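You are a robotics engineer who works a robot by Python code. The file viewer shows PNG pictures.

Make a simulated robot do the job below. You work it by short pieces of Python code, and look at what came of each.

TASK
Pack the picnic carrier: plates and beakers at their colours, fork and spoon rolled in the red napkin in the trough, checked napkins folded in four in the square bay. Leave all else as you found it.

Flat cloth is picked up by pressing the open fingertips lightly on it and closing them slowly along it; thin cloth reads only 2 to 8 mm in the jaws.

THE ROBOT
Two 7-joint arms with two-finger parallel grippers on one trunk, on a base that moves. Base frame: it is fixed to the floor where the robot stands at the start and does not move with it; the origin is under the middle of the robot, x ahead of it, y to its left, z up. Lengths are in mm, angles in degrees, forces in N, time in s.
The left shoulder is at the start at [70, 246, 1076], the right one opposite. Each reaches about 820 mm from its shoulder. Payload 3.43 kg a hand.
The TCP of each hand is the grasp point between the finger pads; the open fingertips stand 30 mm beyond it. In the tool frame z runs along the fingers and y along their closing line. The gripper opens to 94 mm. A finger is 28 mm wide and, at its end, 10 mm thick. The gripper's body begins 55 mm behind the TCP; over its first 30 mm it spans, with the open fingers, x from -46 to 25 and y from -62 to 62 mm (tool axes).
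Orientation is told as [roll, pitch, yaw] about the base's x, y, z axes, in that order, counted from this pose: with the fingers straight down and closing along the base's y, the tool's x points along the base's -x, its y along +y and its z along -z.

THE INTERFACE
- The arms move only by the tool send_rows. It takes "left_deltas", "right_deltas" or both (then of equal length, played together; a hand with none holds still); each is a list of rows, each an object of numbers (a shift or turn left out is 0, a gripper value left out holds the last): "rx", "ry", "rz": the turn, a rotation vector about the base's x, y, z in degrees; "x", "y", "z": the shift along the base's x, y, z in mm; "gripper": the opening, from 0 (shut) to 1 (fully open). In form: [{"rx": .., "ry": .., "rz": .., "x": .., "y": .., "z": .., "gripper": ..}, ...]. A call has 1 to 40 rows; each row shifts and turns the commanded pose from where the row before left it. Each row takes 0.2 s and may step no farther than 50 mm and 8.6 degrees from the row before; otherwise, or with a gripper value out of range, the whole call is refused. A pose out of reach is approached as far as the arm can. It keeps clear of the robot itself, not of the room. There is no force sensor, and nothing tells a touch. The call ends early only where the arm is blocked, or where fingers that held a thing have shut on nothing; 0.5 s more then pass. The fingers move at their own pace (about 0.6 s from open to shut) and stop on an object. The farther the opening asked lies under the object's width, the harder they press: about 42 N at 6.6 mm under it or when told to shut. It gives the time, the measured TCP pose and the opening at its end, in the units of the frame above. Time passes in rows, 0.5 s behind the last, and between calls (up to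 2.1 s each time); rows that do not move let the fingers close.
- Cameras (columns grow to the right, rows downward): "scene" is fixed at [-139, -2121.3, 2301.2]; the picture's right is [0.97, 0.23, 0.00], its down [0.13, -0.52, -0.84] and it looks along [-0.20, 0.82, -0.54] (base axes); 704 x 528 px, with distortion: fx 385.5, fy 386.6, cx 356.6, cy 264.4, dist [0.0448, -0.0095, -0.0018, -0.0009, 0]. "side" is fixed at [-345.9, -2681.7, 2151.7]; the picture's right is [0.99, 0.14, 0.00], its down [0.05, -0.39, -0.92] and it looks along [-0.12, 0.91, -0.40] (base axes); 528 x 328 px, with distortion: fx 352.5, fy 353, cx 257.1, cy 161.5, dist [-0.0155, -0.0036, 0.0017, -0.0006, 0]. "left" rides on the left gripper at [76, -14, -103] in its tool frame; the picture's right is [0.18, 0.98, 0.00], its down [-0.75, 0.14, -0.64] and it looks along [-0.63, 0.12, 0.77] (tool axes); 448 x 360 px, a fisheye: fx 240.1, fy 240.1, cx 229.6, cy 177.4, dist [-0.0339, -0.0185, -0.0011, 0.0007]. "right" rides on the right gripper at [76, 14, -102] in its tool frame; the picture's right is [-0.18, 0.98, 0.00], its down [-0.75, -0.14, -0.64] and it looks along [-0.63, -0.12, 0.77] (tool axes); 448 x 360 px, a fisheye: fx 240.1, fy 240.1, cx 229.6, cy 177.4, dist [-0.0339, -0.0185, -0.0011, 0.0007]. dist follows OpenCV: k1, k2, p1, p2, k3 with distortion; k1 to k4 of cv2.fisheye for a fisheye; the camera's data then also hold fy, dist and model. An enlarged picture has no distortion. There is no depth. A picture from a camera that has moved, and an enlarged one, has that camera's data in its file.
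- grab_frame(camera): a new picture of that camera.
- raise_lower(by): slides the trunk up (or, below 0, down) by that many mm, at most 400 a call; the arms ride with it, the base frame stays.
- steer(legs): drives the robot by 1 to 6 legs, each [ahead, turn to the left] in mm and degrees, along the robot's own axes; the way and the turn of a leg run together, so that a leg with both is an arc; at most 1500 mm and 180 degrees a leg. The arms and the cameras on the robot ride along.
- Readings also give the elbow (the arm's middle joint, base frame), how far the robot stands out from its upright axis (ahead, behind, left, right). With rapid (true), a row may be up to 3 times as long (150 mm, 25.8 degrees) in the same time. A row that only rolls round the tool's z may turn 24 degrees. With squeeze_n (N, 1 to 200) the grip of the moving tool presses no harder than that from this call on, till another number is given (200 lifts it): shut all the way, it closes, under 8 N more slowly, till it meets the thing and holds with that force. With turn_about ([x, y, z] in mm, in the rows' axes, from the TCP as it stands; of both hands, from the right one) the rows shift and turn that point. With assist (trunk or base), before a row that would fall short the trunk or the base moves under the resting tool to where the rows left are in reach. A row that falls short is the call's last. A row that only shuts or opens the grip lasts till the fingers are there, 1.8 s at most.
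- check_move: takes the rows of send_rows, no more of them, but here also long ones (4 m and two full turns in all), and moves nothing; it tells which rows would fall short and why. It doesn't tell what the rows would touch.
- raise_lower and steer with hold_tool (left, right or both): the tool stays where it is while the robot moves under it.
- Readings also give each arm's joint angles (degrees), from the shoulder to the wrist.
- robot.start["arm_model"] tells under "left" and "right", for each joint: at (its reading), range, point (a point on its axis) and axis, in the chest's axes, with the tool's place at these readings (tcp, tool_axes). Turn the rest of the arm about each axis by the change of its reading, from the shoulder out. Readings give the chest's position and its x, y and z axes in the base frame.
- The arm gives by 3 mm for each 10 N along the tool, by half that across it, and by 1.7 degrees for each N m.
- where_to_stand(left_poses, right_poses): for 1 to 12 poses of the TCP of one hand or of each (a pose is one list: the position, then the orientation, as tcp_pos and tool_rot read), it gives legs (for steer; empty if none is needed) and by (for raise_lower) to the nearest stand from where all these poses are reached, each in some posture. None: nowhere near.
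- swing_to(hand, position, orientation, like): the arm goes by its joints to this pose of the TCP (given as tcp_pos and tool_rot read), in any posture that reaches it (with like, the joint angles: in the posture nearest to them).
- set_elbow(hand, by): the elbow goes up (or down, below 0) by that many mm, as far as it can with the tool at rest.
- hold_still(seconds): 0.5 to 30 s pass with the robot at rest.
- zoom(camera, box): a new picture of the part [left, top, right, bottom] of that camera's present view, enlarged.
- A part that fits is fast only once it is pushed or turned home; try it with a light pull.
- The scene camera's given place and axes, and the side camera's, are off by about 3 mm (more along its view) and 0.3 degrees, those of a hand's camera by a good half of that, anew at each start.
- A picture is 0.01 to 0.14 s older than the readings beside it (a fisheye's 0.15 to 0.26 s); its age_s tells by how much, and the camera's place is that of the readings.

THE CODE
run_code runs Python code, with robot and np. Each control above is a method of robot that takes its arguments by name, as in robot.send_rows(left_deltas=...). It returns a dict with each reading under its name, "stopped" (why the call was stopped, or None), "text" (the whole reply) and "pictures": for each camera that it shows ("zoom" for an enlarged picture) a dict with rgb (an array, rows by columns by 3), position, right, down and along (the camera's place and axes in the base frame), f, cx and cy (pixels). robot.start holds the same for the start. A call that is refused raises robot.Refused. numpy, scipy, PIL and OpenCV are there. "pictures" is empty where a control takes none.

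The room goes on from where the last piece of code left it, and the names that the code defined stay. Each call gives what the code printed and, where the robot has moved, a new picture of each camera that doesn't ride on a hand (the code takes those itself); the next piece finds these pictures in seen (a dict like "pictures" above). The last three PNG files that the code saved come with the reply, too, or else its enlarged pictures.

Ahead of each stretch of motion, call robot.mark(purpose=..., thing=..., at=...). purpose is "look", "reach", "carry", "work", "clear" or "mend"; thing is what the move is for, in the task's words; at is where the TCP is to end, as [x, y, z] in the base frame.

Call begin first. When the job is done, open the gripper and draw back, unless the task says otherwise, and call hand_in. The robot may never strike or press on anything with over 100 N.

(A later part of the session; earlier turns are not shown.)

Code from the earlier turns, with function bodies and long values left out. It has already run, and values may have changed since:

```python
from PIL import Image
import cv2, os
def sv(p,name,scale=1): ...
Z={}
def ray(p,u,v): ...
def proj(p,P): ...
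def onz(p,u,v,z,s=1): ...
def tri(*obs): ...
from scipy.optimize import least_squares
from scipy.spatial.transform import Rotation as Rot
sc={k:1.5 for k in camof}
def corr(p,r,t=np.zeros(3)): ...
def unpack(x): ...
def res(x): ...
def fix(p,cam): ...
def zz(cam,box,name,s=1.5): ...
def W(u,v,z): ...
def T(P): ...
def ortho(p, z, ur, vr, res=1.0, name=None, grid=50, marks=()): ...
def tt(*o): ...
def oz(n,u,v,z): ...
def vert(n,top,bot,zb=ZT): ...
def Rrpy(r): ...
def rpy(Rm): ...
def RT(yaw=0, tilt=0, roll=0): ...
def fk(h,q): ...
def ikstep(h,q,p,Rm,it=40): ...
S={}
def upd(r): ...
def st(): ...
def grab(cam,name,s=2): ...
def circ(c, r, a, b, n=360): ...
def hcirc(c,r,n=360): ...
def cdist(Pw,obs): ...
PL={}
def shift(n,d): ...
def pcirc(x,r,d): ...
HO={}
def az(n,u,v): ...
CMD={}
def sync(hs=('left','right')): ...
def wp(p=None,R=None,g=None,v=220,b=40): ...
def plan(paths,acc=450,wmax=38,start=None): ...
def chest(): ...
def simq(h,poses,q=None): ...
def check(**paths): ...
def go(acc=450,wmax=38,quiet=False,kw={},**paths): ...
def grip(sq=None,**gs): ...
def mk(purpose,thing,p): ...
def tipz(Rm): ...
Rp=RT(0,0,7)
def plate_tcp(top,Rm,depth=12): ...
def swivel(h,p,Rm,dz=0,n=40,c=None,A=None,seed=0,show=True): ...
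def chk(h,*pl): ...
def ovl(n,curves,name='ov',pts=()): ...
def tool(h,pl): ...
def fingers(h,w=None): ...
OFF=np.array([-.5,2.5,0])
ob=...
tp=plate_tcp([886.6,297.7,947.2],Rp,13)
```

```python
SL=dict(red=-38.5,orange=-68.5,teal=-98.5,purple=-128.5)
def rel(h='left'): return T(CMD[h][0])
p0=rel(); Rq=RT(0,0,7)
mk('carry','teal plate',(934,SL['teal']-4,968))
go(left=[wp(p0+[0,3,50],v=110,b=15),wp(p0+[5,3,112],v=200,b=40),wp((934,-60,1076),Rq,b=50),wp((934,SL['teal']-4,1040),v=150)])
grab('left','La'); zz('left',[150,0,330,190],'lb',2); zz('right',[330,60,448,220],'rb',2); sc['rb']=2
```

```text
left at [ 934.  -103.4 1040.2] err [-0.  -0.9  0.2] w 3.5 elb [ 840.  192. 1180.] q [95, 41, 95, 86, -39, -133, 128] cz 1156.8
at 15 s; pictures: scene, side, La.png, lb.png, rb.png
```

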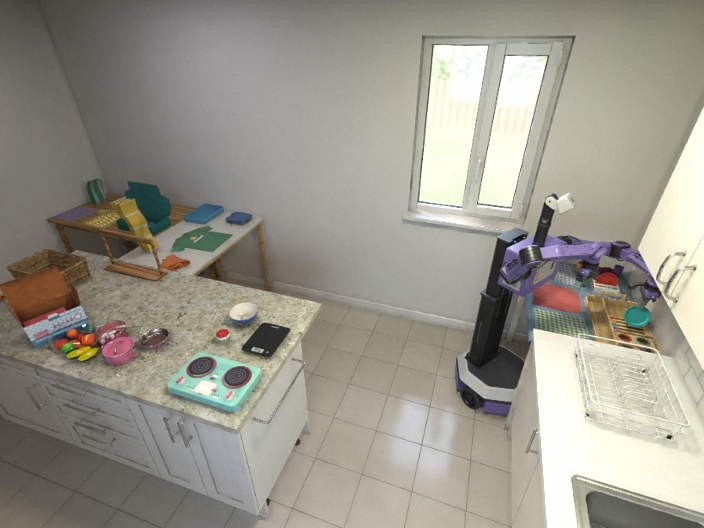

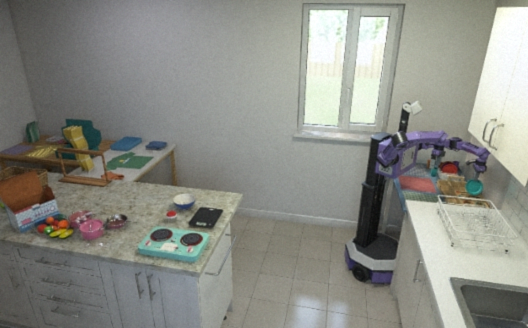

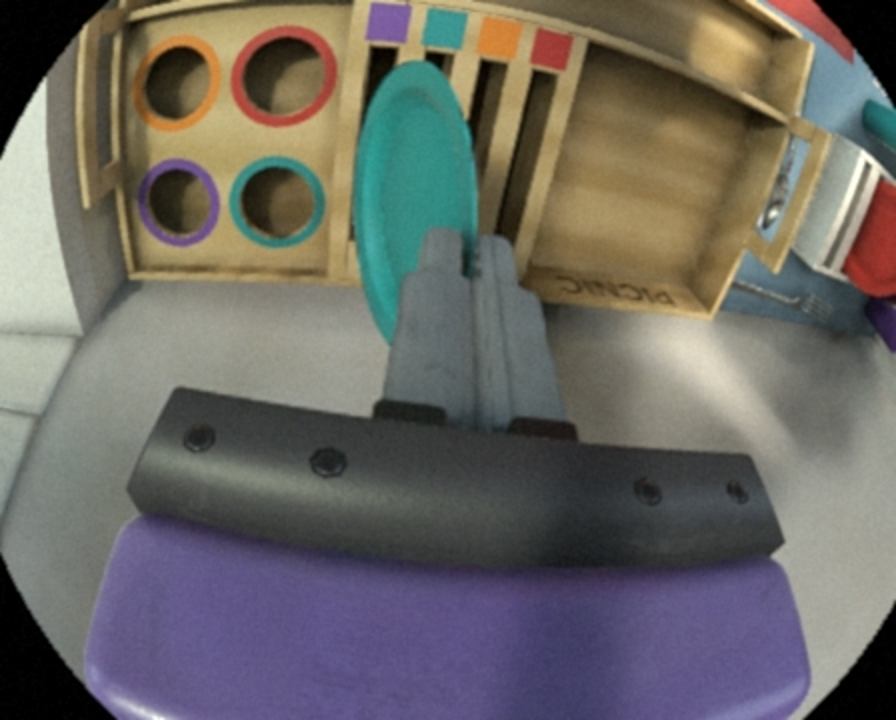

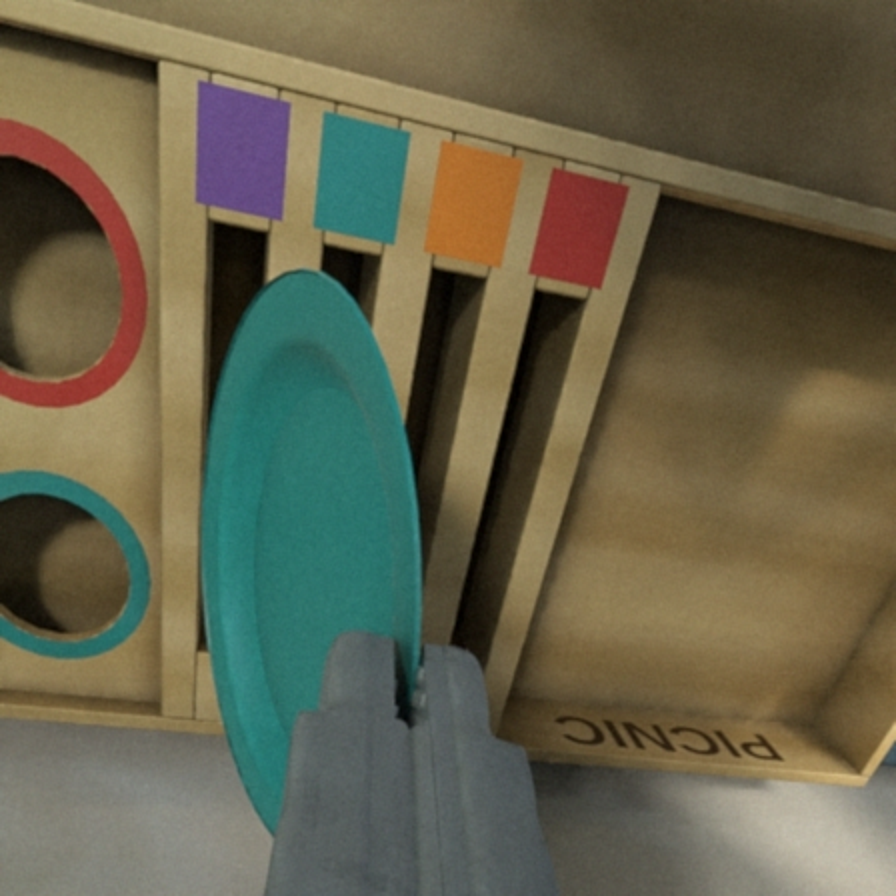

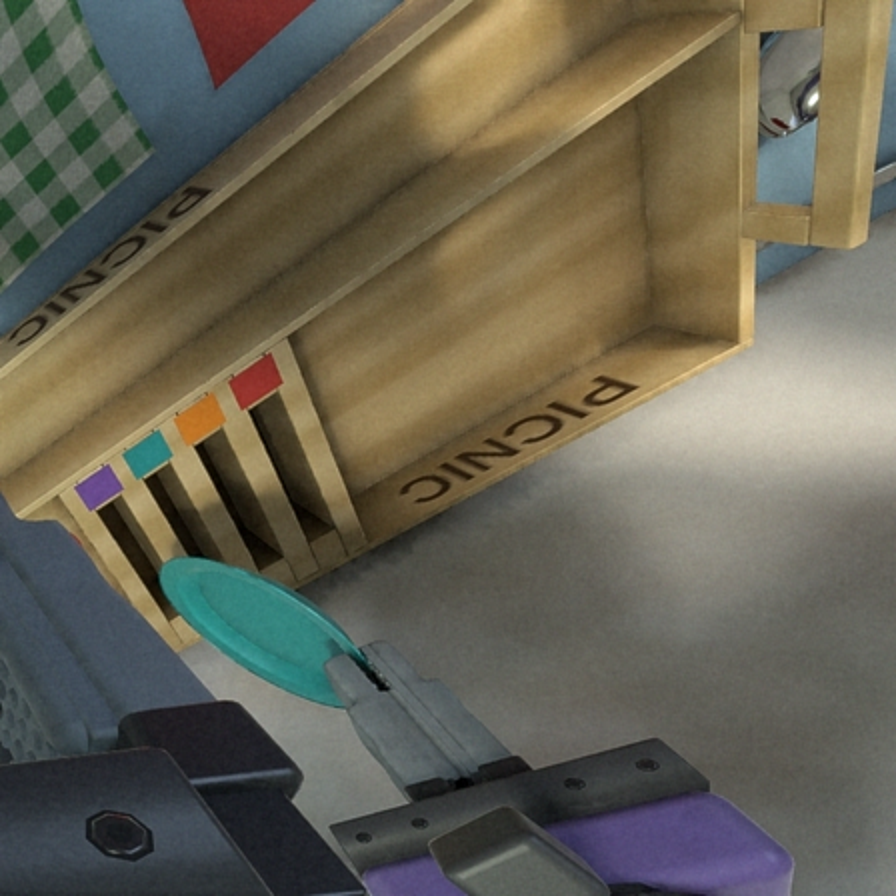

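```python
o={'lb':[(300,270),(350,295),(400,410),(420,560),(415,660),(245,310),(207,450),(202,560),(222,720),(270,832)],'rb':[(161,580),(190,557),(260,577),(330,620),(200,638),(280,686),(335,706)]}
s=least_squares(lambda x:cdist(circ(x[:3],60,x[3],x[4]),o),[934,-110,962,-10,0]); print(s.x,np.abs(s.fun).max()); x=s.x
c=circ(x[:3],60,*x[3:]); print('top',T(c[90]),'bottom',T(c[270]),'tcp',T(S['left_tcp_pos']),S['left_tool_rot'])
def inhand(x,h='left'):
    Rm=Rrpy(S[h+'_tool_rot']); n=W(*Rot.from_euler('xz',x[3:5],degrees=True).apply([0,1,0]))
    return Rm.T@(W(*x[:3])-np.array(S[h+'_tcp_pos'])), Rm.T@n
print(inhand(x))
for nm,pp in dict(purple=[(208,221),(268,232),(197,651)],teal=[(323,245),(382,257)],orange=[(431,267),(489,279)],red=[(535,290),(586,299)]).items(): print(nm,[oz('lb',*q,875) for q in pp])
for k,pp in dict(red=[(244,78),(324,76),(284,37),(284,115)],orange=[(143,84),(211,83),(180,46),(176,120)],purple=[(147,203),(211,203),(178,168),(180,238)],teal=[(240,203),(315,202),(277,165),(277,238)]).items():
    s=least_squares(lambda y:cdist(hcirc([y[0],y[1],865.7],y[2]),{'La':pp}),[*HO[k][:2],25]); print(k,s.x)
```

```text
[ 933.58 -115.67  965.32  -19.38   -1.31] 5.200981597187378
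top [ 934.03  -95.77 1021.92] bottom [ 933.12 -135.57  908.71] tcp [ 933.96 -103.45 1040.2 ] [7.1, 0.1, -5.7]
(array([  0.27, -21.38,  72.8 ]), array([-0.02,  0.89,  0.45]))
purple [array([ 875.5, -140.4,  875. ]), array([ 875. , -125.2,  875. ]), array([ 996.2, -139.2,  875. ])]
teal [array([ 875.2, -110.8,  875. ]), array([874.9, -94.9, 875. ])]
orange [array([874.7, -81.4, 875. ]), array([874.5, -64.9, 875. ])]
red [array([874.7, -51.3, 875. ]), array([874.1, -36.1, 875. ])]
red [ 896.19 -187.76   23.89]
orange [ 897.   -256.75   24.32]
purple [ 978.45 -256.64   24.88]
teal [ 976.89 -187.32   24.72]
at 15 s; pictures: none, as the robot has not moved
```

```python
def hsv(n): return cv2.cvtColor(cv2.GaussianBlur(np.ascontiguousarray(Z[n]['rgb']),(3,3),0),cv2.COLOR_RGB2HSV).astype(int)
def cmask(n,col):
    H=hsv(n); h,s_,v=H[...,0],H[...,1],H[...,2]
    return dict(teal=(h>75)&(h<97)&(s_>105),red=((h<6)|(h>170))&(s_>130),purple=(h>122)&(h<150)&(s_>85),orange=(h>7)&(h<18)&(s_>172))[col].astype(np.uint8)
def outline(n,col,seed):
    m=cv2.morphologyEx(cmask(n,col),cv2.MORPH_OPEN,np.ones((3,3),np.uint8)); k,lab=cv2.connectedComponents(m); q=proj(Z[n],seed)[0].round().astype(int)
    m=(lab==lab[q[1],q[0]]).astype(np.uint8); c=max(cv2.findContours(m,cv2.RETR_EXTERNAL,cv2.CHAIN_APPROX_NONE)[0],key=len)[:,0].astype(float)
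    return (c[::6]+.5)*sc[n]-.5
def fitplate(n,col,x0):
    pp=outline(n,col,W(*x0[:3]))
    f=lambda x:cdist(circ(x[:3],59.8,x[3],x[4]),{n:pp})
    s=least_squares(f,x0,loss='cauchy',f_scale=.6); x=s.x; c=circ(x[:3],60,*x[3:])
    print(x,'inl',(f(x)<1).mean().round(2),'top',T(c[90]),'bottom',T(c[270])); print(inhand(x)); return x
x=fitplate('lb','teal',x)
ovl('lb',[circ(x[:3],60,*x[3:],n=120),fingers('left')],'ov1'); ovl('rb',[circ(x[:3],60,*x[3:],n=60),fingers('left')[::2]],'ov2')
```

```text
[ 933.36 -117.53  965.04  -19.66   -0.59] inl 0.72 top [ 933.57  -97.35 1021.54] bottom [ 933.16 -137.72  908.54]
(array([  0.48, -23.27,  72.84]), array([-0.01,  0.89,  0.45]))
at 15 s; pictures: ov1.png, ov2.png
```

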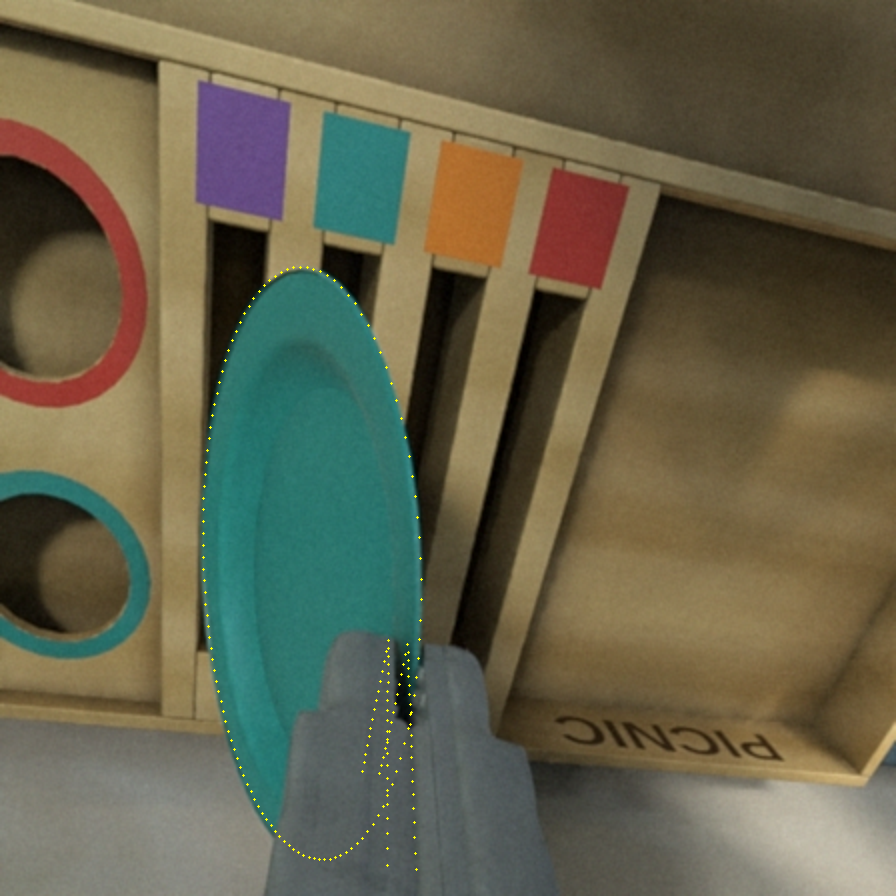

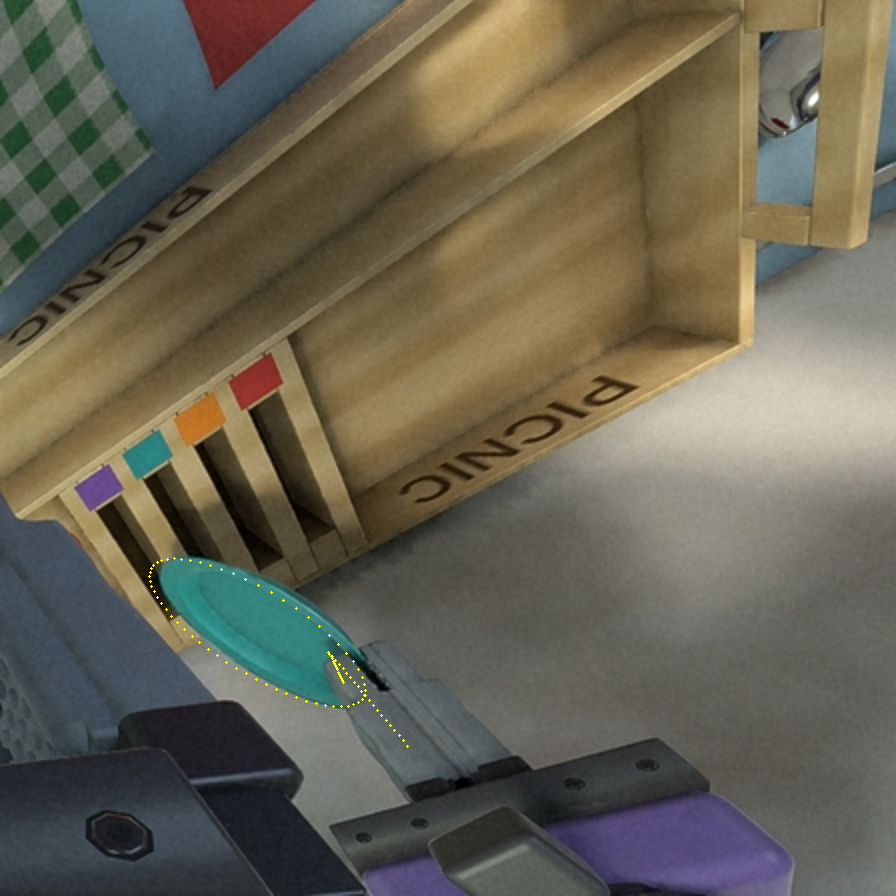

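```python
print(oz('rb',257,381,875),oz('rb',99,488,875),oz('rb',216,89,824),oz('rb',153,152,824), oz('rb',752,346,875))
print(oz('lb',578,228,875),oz('lb',243,151,875))
print(Z['rb']['position'],Z['rb']['along'],S['right_tcp_pos'],S['right_tool_rot'],S['chest axes'])
for n,pp in(('rb',(360,647)),('rb',(463,783))):
    print(n,pp)
print((proj(Z['rb'],tool('left',[[14,0,30],[0,0,30],[-14,0,30],[14,0,-45],[14,62,-55],[14,-62,-55]]))+.5)*2)
zz('scene',[615,280,665,335],'sx')
ovl('sx',[circ(x[:3],60,*x[3:],n=90),fingers('left')],'ov1')
```

```text
[858.8 -37.4 875. ] [ 859.6 -128.5  875. ] [730.1  10.6 824. ] [733.6 -21.9 824. ] [1028.   162.8  875. ]
[859.4 -43.8 875. ] [ 860.3 -132.6  875. ]
[ 531.1 -237.3 1275.2] [ 0.41 -0.49 -0.77] [580.5, -297.4, 1172.7] [-0.1, 0.0, -39.3] [[0.773, -0.6344, -0.0002], [0.6344, 0.773, 0.0], [0.0001, -0.0001, 1.0]]
rb (360, 647)
rb (463, 783)
[[333.22 650.42]
 [340.49 666.08]
 [347.49 681.16]
 [436.88 772.3 ]
 [682.25 729.96]
 [274.82 840.71]]
at 15 s; pictures: sx.png, ov1.png
```

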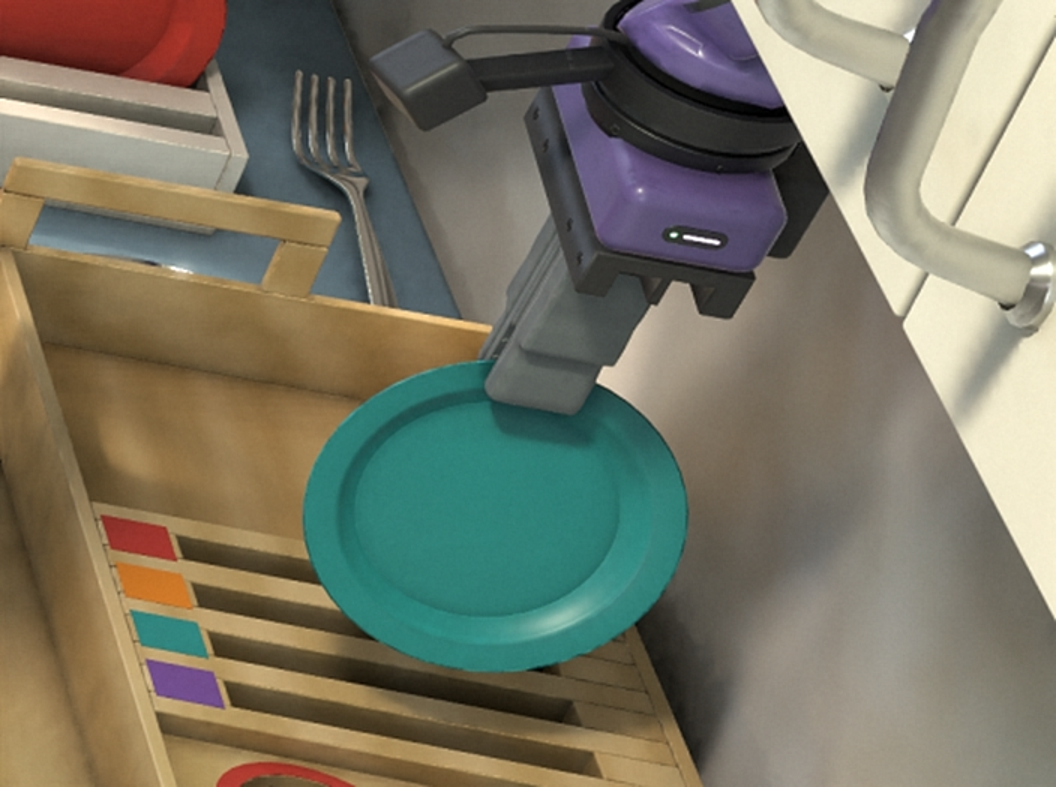

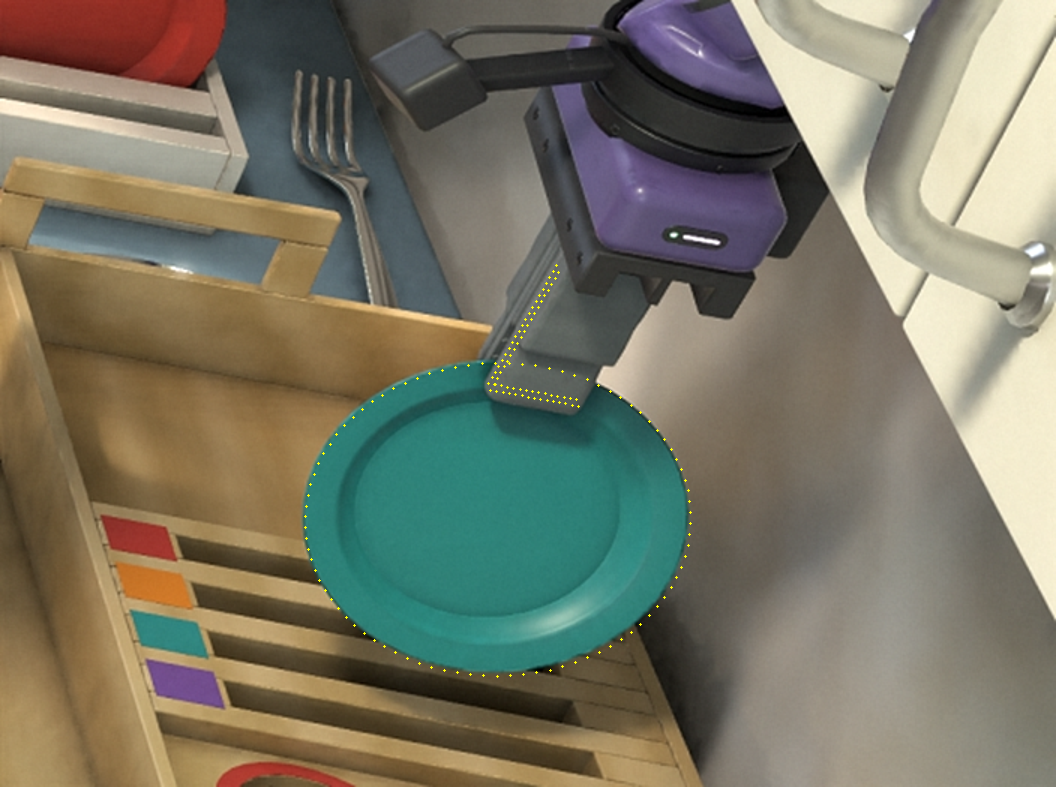

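```python
print('floor',tt(('rb',651,328),('s2m',686,261)), tt(('r5',724,622),('s2m',686,261)))
SL=dict(red=-43.3,orange=-73.1,teal=-102.9,purple=-132.7)
def plate_goal(ih,centre,lean=1.0):
    c,n=ih; # tool pose which puts the plate's rim plane at centre, upright (leaning back by lean)
    Rm=RT(0,0,0); nt=W(0,np.cos(np.radians(lean)),-np.sin(np.radians(lean))); a=Rm@n
    ax=np.cross(a,nt); Rm=Rot.from_rotvec(ax/np.linalg.norm(ax)*np.arccos(a@nt)).as_matrix()@Rm
    return T(W(*centre)-Rm@c),Rm
ih=inhand(x)
pa,Ra=plate_goal(ih,(935,SL['teal']-3.5,950)); pb,_=plate_goal(ih,(935,SL['teal']-4.5,915)); pc,_=plate_goal(ih,(935,SL['teal']-5,892))
print(pa,pc,rpy(Ra))
check(left=[wp(pa,Ra),wp(pc)])
```

```text
floor (array([1020.,  154.,  835.]), [0.2, 0.2]) (array([1021.,  157.,  833.]), [0.5, 0.5])
[ 935.42 -117.1  1025.72] [ 935.42 -118.6   967.72] [25.76 -0.13 -5.11]
left rows 6 qmin [  93.   26.   81.   70.  -38. -145.  129.] qmax [ 100.   39.   93.   84.  -28. -135.  135.] err 0.0 elbow v 117.0 184.0 z 1165.0
every row is in reach
at 15 s; pictures: scene, side
```

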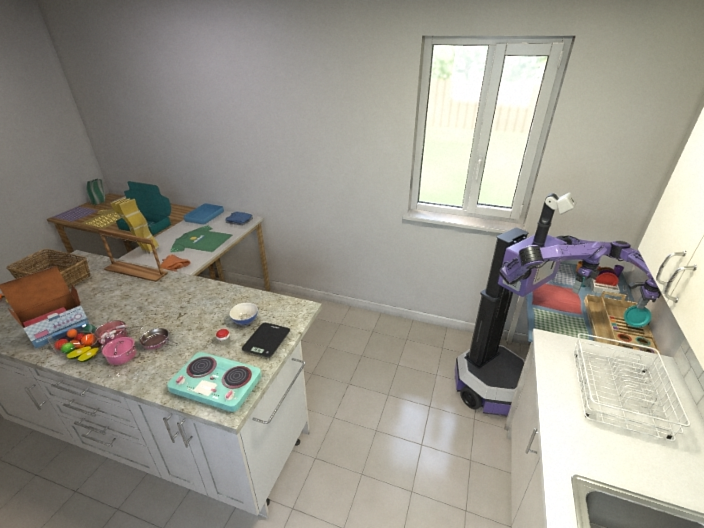

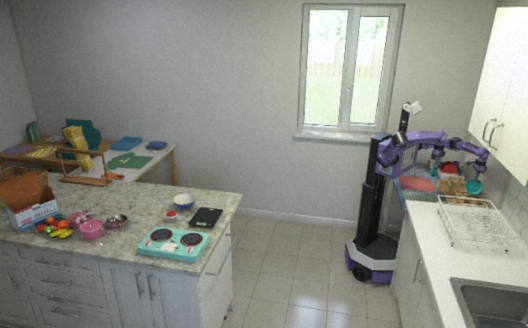

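```python
pc,_=plate_goal(ih,(935,SL['teal']-5,896))
mk('carry','teal plate',pc)
go(left=[wp(pa,Ra,v=120,b=8),wp(pb,v=60,b=10),wp(pc,v=50)])
zz('left',[130,0,310,190],'lb',2)
x=fitplate('lb','teal',np.r_[935,SL['teal']-5,896,-1,0])
zz('scene',[615,290,665,335],'sx');
```

```text
left at [ 935.7 -118.7  972.6] err [ 0.3 -0.1  0.9] w 3.8 elb [ 831.  114. 1185.] q [98, 25, 75, 70, -34, -137, 128] cz 1156.1
[ 920.27 -161.86 1041.74   19.98    7.16] inl 0.69 top [ 922.82 -182.21 1098.13] bottom [ 917.71 -141.52  985.35]
(array([ 15.75,  -8.46, -81.03]), array([0.1 , 0.99, 0.1 ]))
at 18 s; pictures: scene, side, lb.png, sx.png
```

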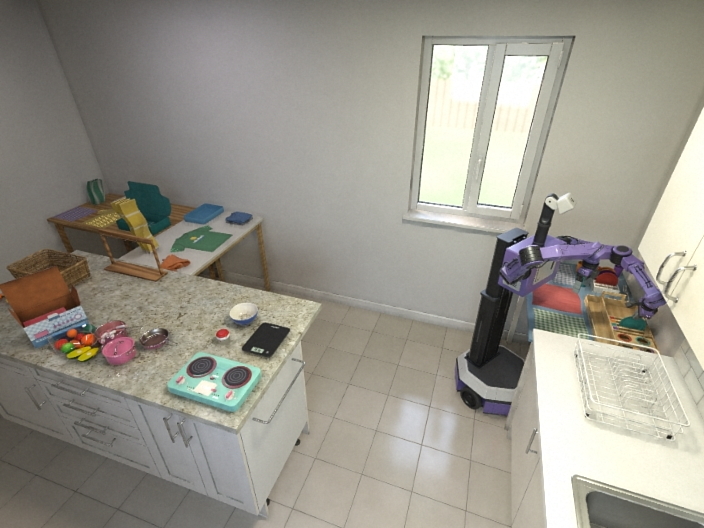

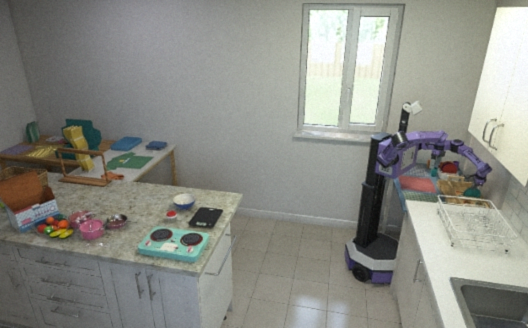

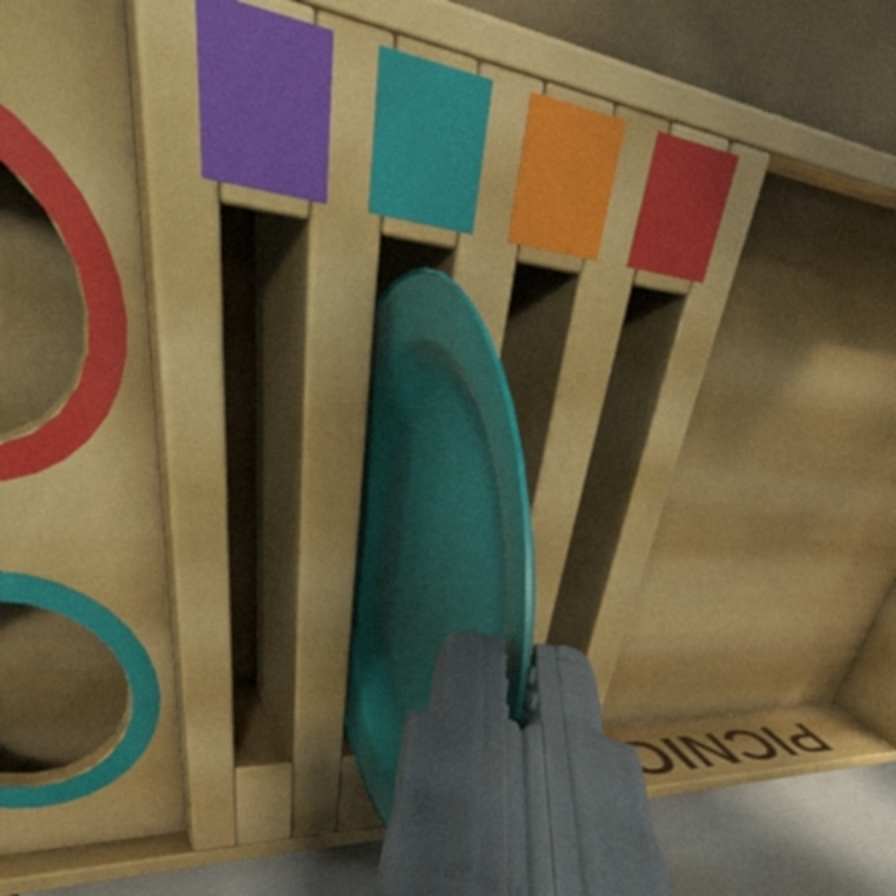

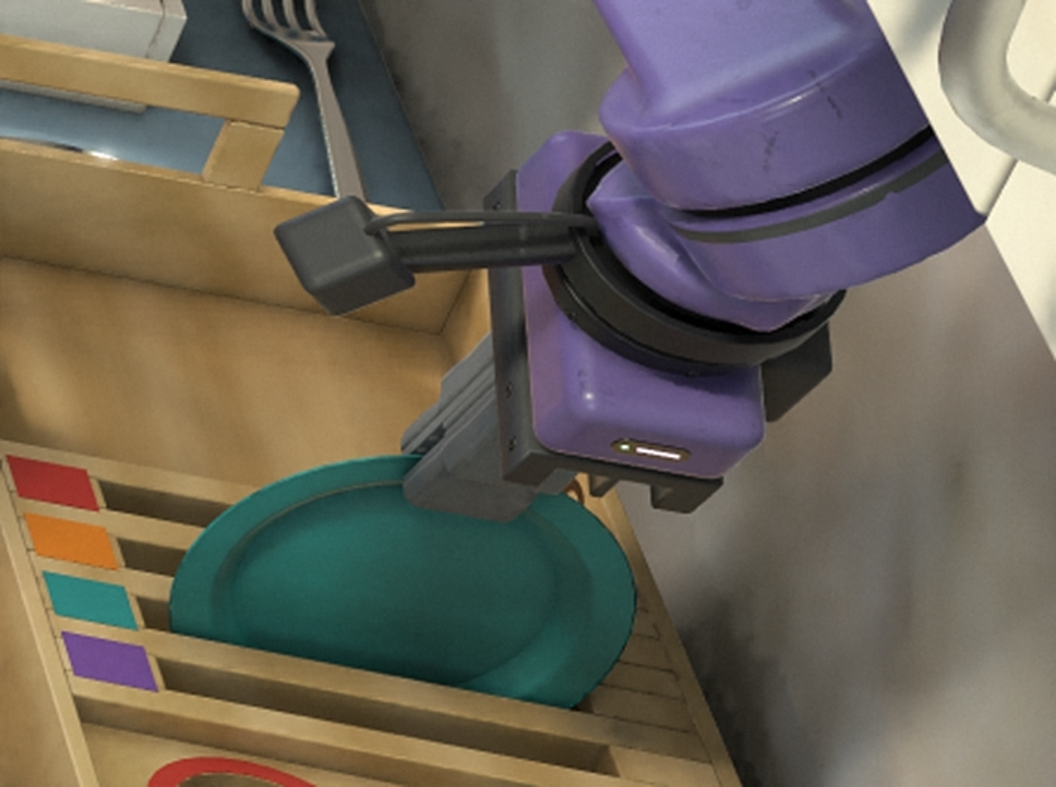

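```python
Rp=RT(0,0,22)
TOP=dict(red=[886.4,333.6,947.4],purple=[886.4,369.6,947.3],orange=[887,406.5,947.2])
def pick_plate(col):
    tp=plate_tcp(TOP[col],Rp,13); p0=rel(); z0=tipz(CMD['left'][1])
    mk('reach',col+' plate',tp)
    go(left=[wp(p0-45*z0,v=120,b=20),wp(tp-55*tipz(Rp),Rp,20,b=25),wp(tp-20*tipz(Rp),v=120,b=8),wp(tp,v=60)])
mk('clear','teal plate',rel()-45*tipz(CMD['left'][1]))
grip(left=16)
pick_plate('red')
zz('left',[150,40,300,200],'lb',2); grab('left','La');
```

```text
left width 15.7 at [ 935.8 -119.9  972.4] None
left at [887.2 326.4 964.2] err [ 0.8 -0.8  1. ] w 18.6 elb [ 624.  462. 1113.] q [110, 116, 72, 125, -58, -142, 95] cz 1157.0
at 22 s; pictures: scene, side, lb.png, La.png
```

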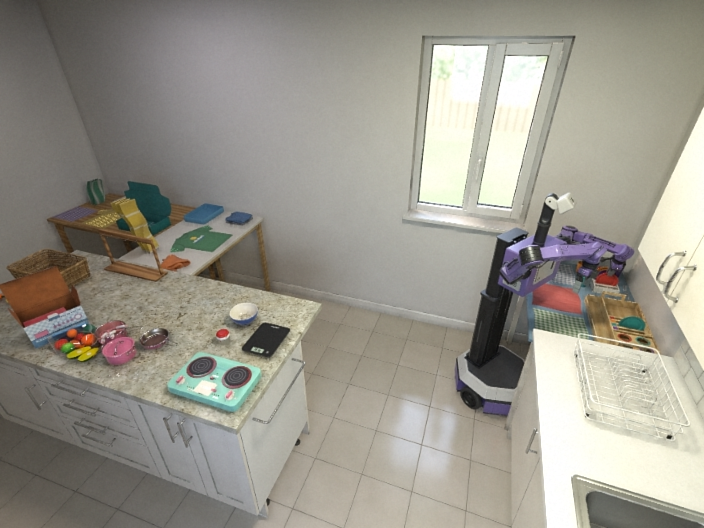

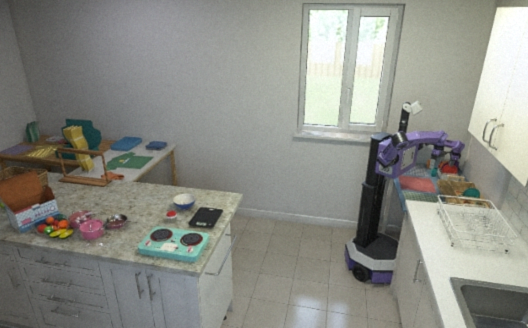

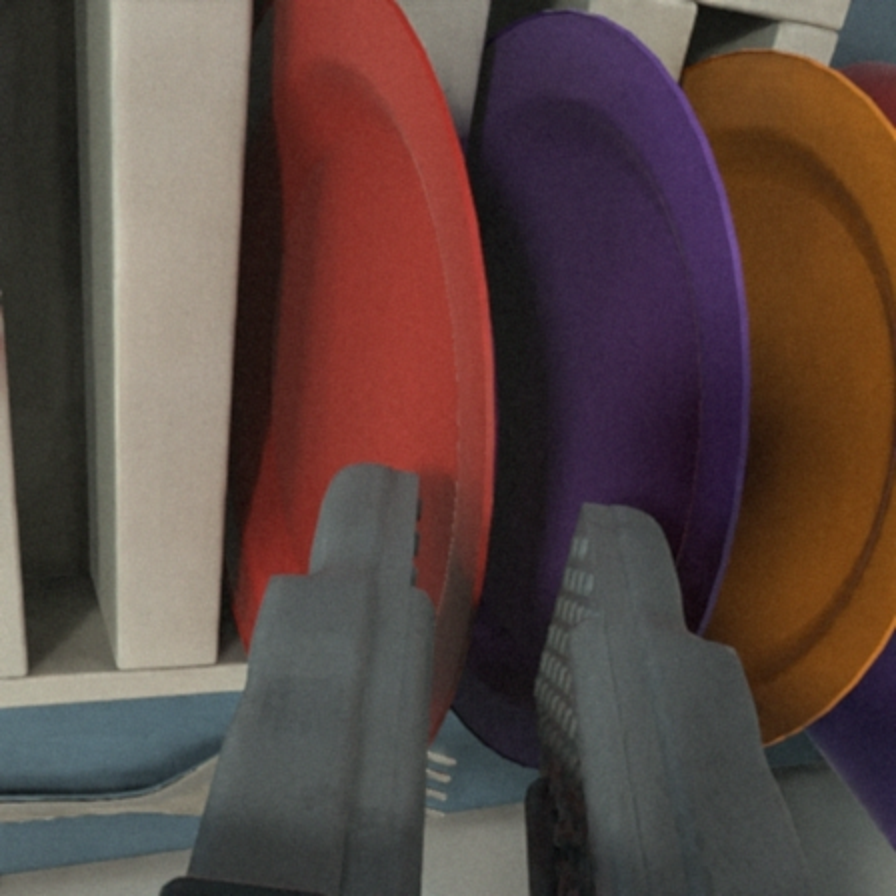

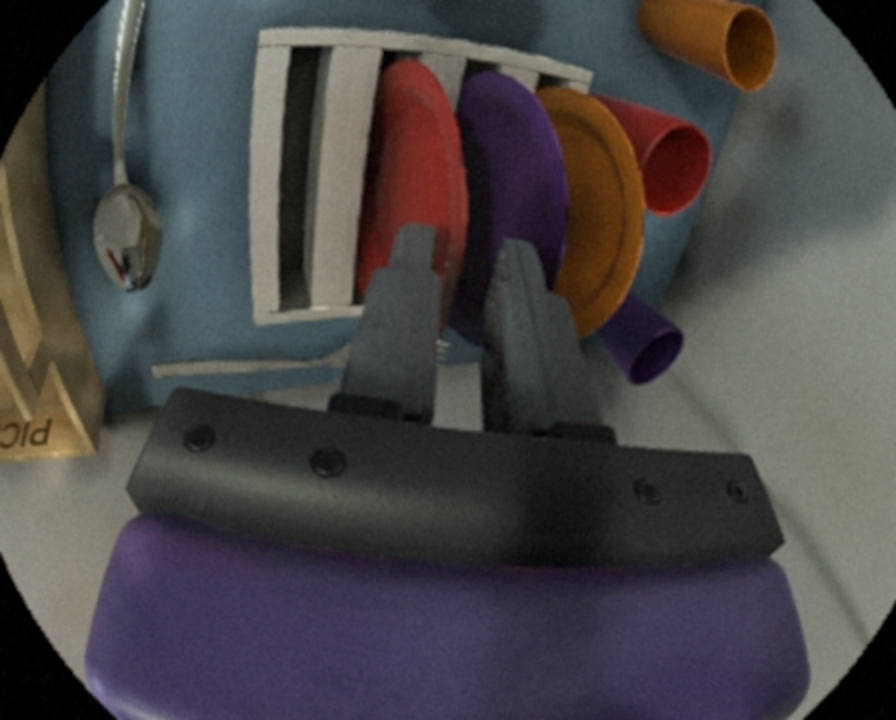

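```python
ih0=ih
def carry_plate(col,zc=952,ztr=1075):
    grip(sq=15,left=0)
    p0=rel(); pa,Ra=plate_goal(ih0,(935,SL[col]-3.5,zc)); pc,_=plate_goal(ih0,(935,SL[col]-5,896))
    mk('carry',col+' plate',pc)
    go(left=[wp(p0+[0,3,48],v=110,b=15),wp([p0[0]+5,p0[1]-5,ztr],v=200,b=35),wp((935,pa[1]+5,ztr),Ra,b=30),wp(pa,v=130)])
    zz('left',[150,0,330,190],'lb',2)
    x=fitplate('lb',col,np.r_[935,SL[col]-3.5,zc,-1,0]); ovl('lb',[circ(x[:3],60,*x[3:],n=120)]+[np.array([W(u,SL[col]+d,875) for u in np.linspace(874,996,30)]) for d in(-8,8)],'lb')
    return x
x=carry_plate('red')
```

```text
left width 3.2 at [886.7 326.2 963.5] None
!! None ['left'] t: 25.1
left_tcp_pos: [920.3, 139.6, 1074.7]
left_tool_rot: [22.8, -0.3, -5.7]
left_gripper_width: 3.5
left_joint angles: [47.3, 98.2, 146.2, 120.2, -16.6, -164.4, 129.8]
left_elbow: [747.0, 352.0, 1191.0]
left hand out of reach, approached as far as the arm can: row 7 (row 7: joint 3, 6 at its end (1 is at the shoulder); short by 12.0 mm and 0.0 degrees)
right_tcp_pos: [580.2, -296.6, 1172.9]
right_tool_rot: [-0.1, -0.1, -39.3]
right_gripper_width: 94.1
right_joint angles: [150.2, 32.0, 65.9, 114.4, -8.9, -101.1, 99.6]
right_elbow: [278.0, -442.0, 1376.0]
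left joints allow a turn about the to
left T [ 901.7  231.1 1074.7] rot [22.8, -0.3, -5.7] w 3.5 elb [ 708.  425. 1191.] q [47, 98, 146, 120, -17, -164, 130]
right T [ 607.  -237.  1172.9] rot [-0.1, -0.1, -39.3] w 94.1 elb [ 321. -412. 1376.] q [150, 32, 66, 114, -9, -101, 100]
base [352.  18.] -33.5 chest z 1156.3 t 25.1 stopped None
Traceback (most recent call last):
  File "code37", line 11, in <module>
    x=carry_plate('red')
  File "code37", line 7, in carry_plate
    go(left=[wp(p0+[0,3,48],v=110,b=15),wp([p0[0]+5,p0[1]-5,ztr],v=200,b=35),wp((935,pa[1]+5,ztr),Ra,b=30),wp(pa,v=130)])
    ~~^^^^^^^^^^^^^^^^^^^^^^^^^^^^^^^^^^^^^^^^^^^^^^^^^^^^^^^^^^^^^^^^^^^^^^^^^^^^^^^^^^^^^^^^^^^^^^^^^^^^^^^^^^^^^^^^^^^
  File "code22", line 79, in go
    print('!!',r['stopped'],bad,r['text'][:600]); sync(list(rows)); st(); raise RuntimeError('stopped')
                                                                          ^^^^^^^^^^^^^^^^^^^^^^^^^^^^^
RuntimeError: stopped
at 25 s; pictures: scene, side
```

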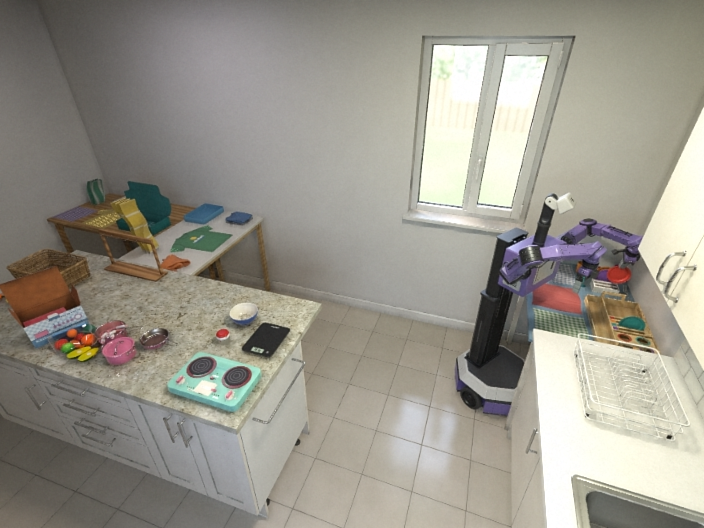

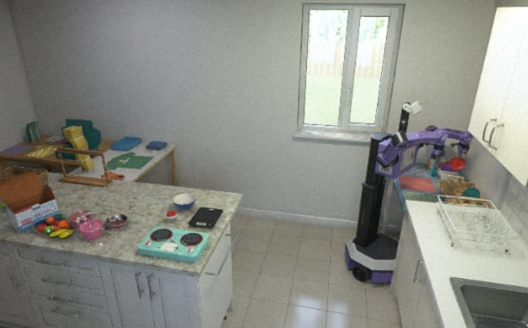

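```python
col='red'; pa,Ra=plate_goal(ih0,(935,SL[col]-3.5,952))
print('A'); check(left=[wp((925,150,1066),RT(0,0,6),b=30),wp((935,20,1060),RT(0,0,12),b=30),wp(pa,Ra,v=130)])
print('B'); check(left=[wp((935,150,1066),RT(0,14,12),b=30),wp((935,20,1060),RT(0,8,16),b=30),wp(pa,Ra,v=130)])
```

```text
A
left rows 11 qmin [  48.   39.   89.   83.  -23. -164.  126.] qmax [  96.   97.  146.  120.  -17. -155.  152.] err 0.2 elbow v 181.0 424.0 z 1131.0
every row is in reach
B
left rows 11 qmin [  49.   39.   89.   83.  -38. -164.  124.] qmax [  96.   97.  145.  121.  -17. -149.  153.] err 0.2 elbow v 181.0 424.0 z 1137.0
every row is in reach
at 25 s; pictures: scene, side
```

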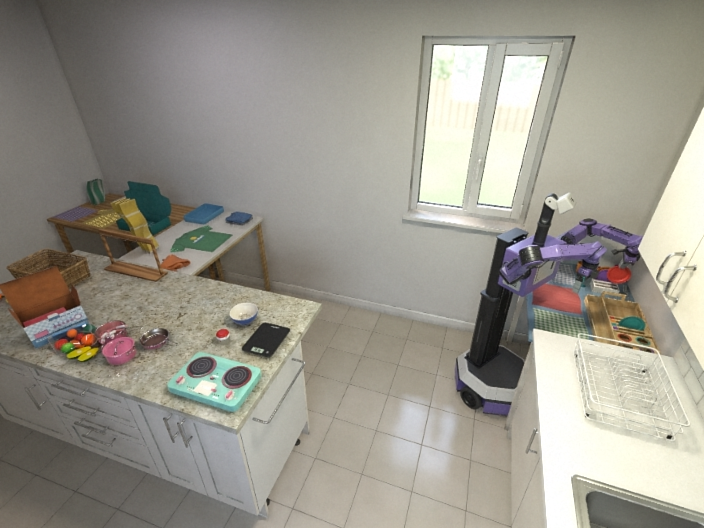

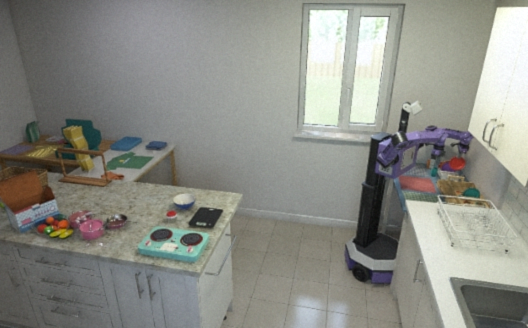

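```python
def look_plate(col,zc=952):
    zz('left',[150,0,330,190],'lb',2)
    x=fitplate('lb',col,np.r_[935,SL[col]-3.5,zc,-1,0]); ovl('lb',[circ(x[:3],60,*x[3:],n=120)]+[np.array([W(u,SL[col]+d,875) for u in np.linspace(874,996,30)]) for d in(-8,8)],'lb')
    return x
mk('carry','red plate',plate_goal(ih0,(935,SL[col]-5,896))[0])
go(left=[wp((925,150,1066),RT(0,0,6),b=30),wp((935,20,1060),RT(0,0,12),b=30),wp(pa,Ra,v=130)])
x=look_plate('red')
```

```text
left at [ 935.7  -57.2 1027.9] err [0.3 0.3 0.2] w 3.5 elb [ 835.  181. 1214.] q [105, 38, 76, 84, -25, -146, 135] cz 1156.1
[936.19 -45.27 947.34  -0.9   -0.85] inl 0.73 top [ 936.21  -44.32 1007.34] bottom [936.18 -46.21 887.35]
(array([ -0.12, -24.29,  77.74]), array([-0.02,  0.89,  0.45]))
at 28 s; pictures: scene, side, lb.png
```

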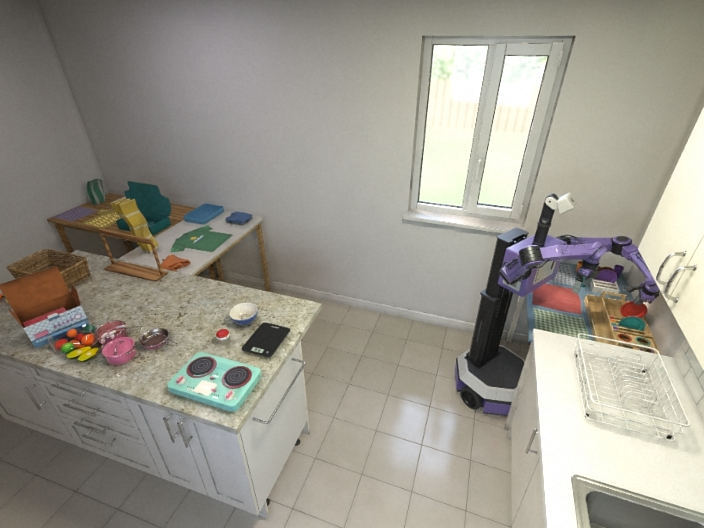

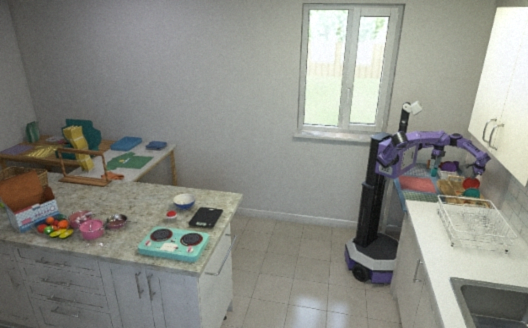

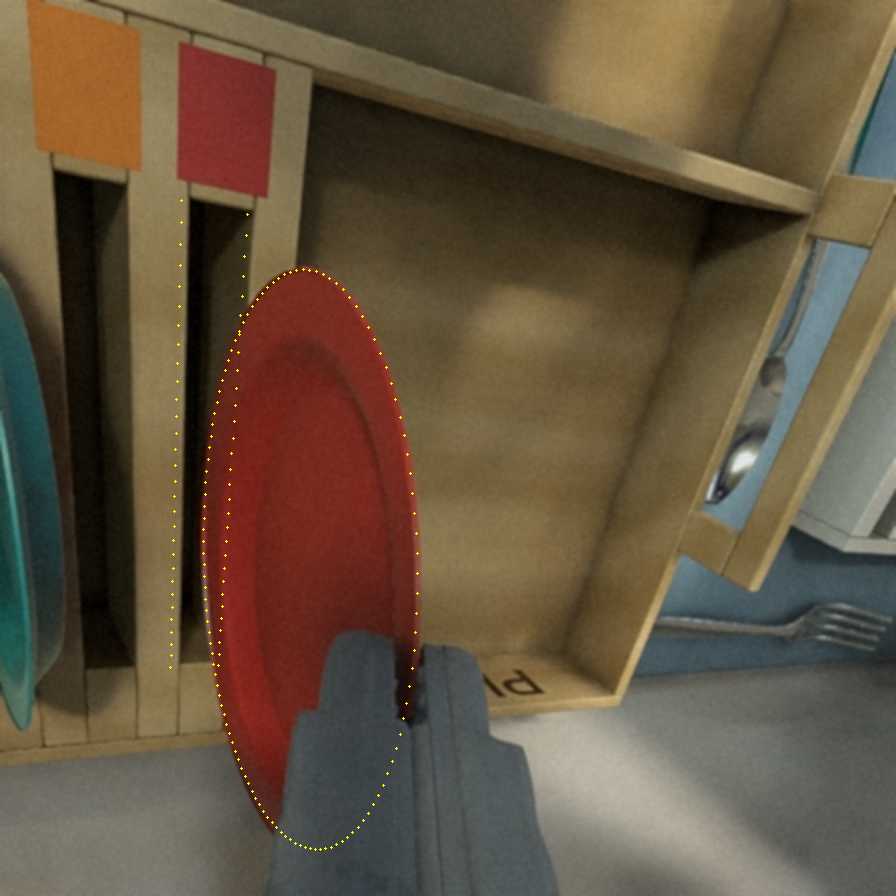

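```python
_go=go
def go(acc=450,wmax=38,quiet=False,kw={},**paths):
    rows,poses=plan(paths,acc,wmax)
    t=robot.check_move(**{h+'_deltas':rows[h][:40] for h in rows})['text']
    if 'every row is in reach' not in t: print('NOT SENT:',t); raise RuntimeError('reach')
    return _go(acc,wmax,quiet,kw,**paths)
def insert(col,ih,dv=0):
    pb,Ra=plate_goal(ih,(935,SL[col]+dv-4.5,915)); pc,_=plate_goal(ih,(935,SL[col]+dv-5,895.5))
    go(left=[wp(pb,Ra,v=60,b=10),wp(pc,v=50)])
insert('red',ih0,1)
zz('left',[130,0,310,190],'lc',2)
mk('clear','red plate',rel()-45*tipz(CMD['left'][1]))
grip(left=16)
Rp=RT(0,0,18)
pick_plate('purple')
zz('left',[150,40,300,200],'lb',2)
```

```text
left at [936.3 -57.8 971.5] err [0.9 0.2 0.3] w 3.5 elb [ 839.  176. 1191.] q [100, 38, 74, 84, -36, -135, 129] cz 1155.9
left width 15.7 at [935.8 -58.5 971.4] None
left at [887.9 364.  963.3] err [ 1.5 -0.4 -0.2] w 18.6 elb [ 596.  466. 1105.] q [110, 122, 75, 121, -62, -137, 82] cz 1156.2
at 34 s; pictures: scene, side, lc.png, lb.png
```

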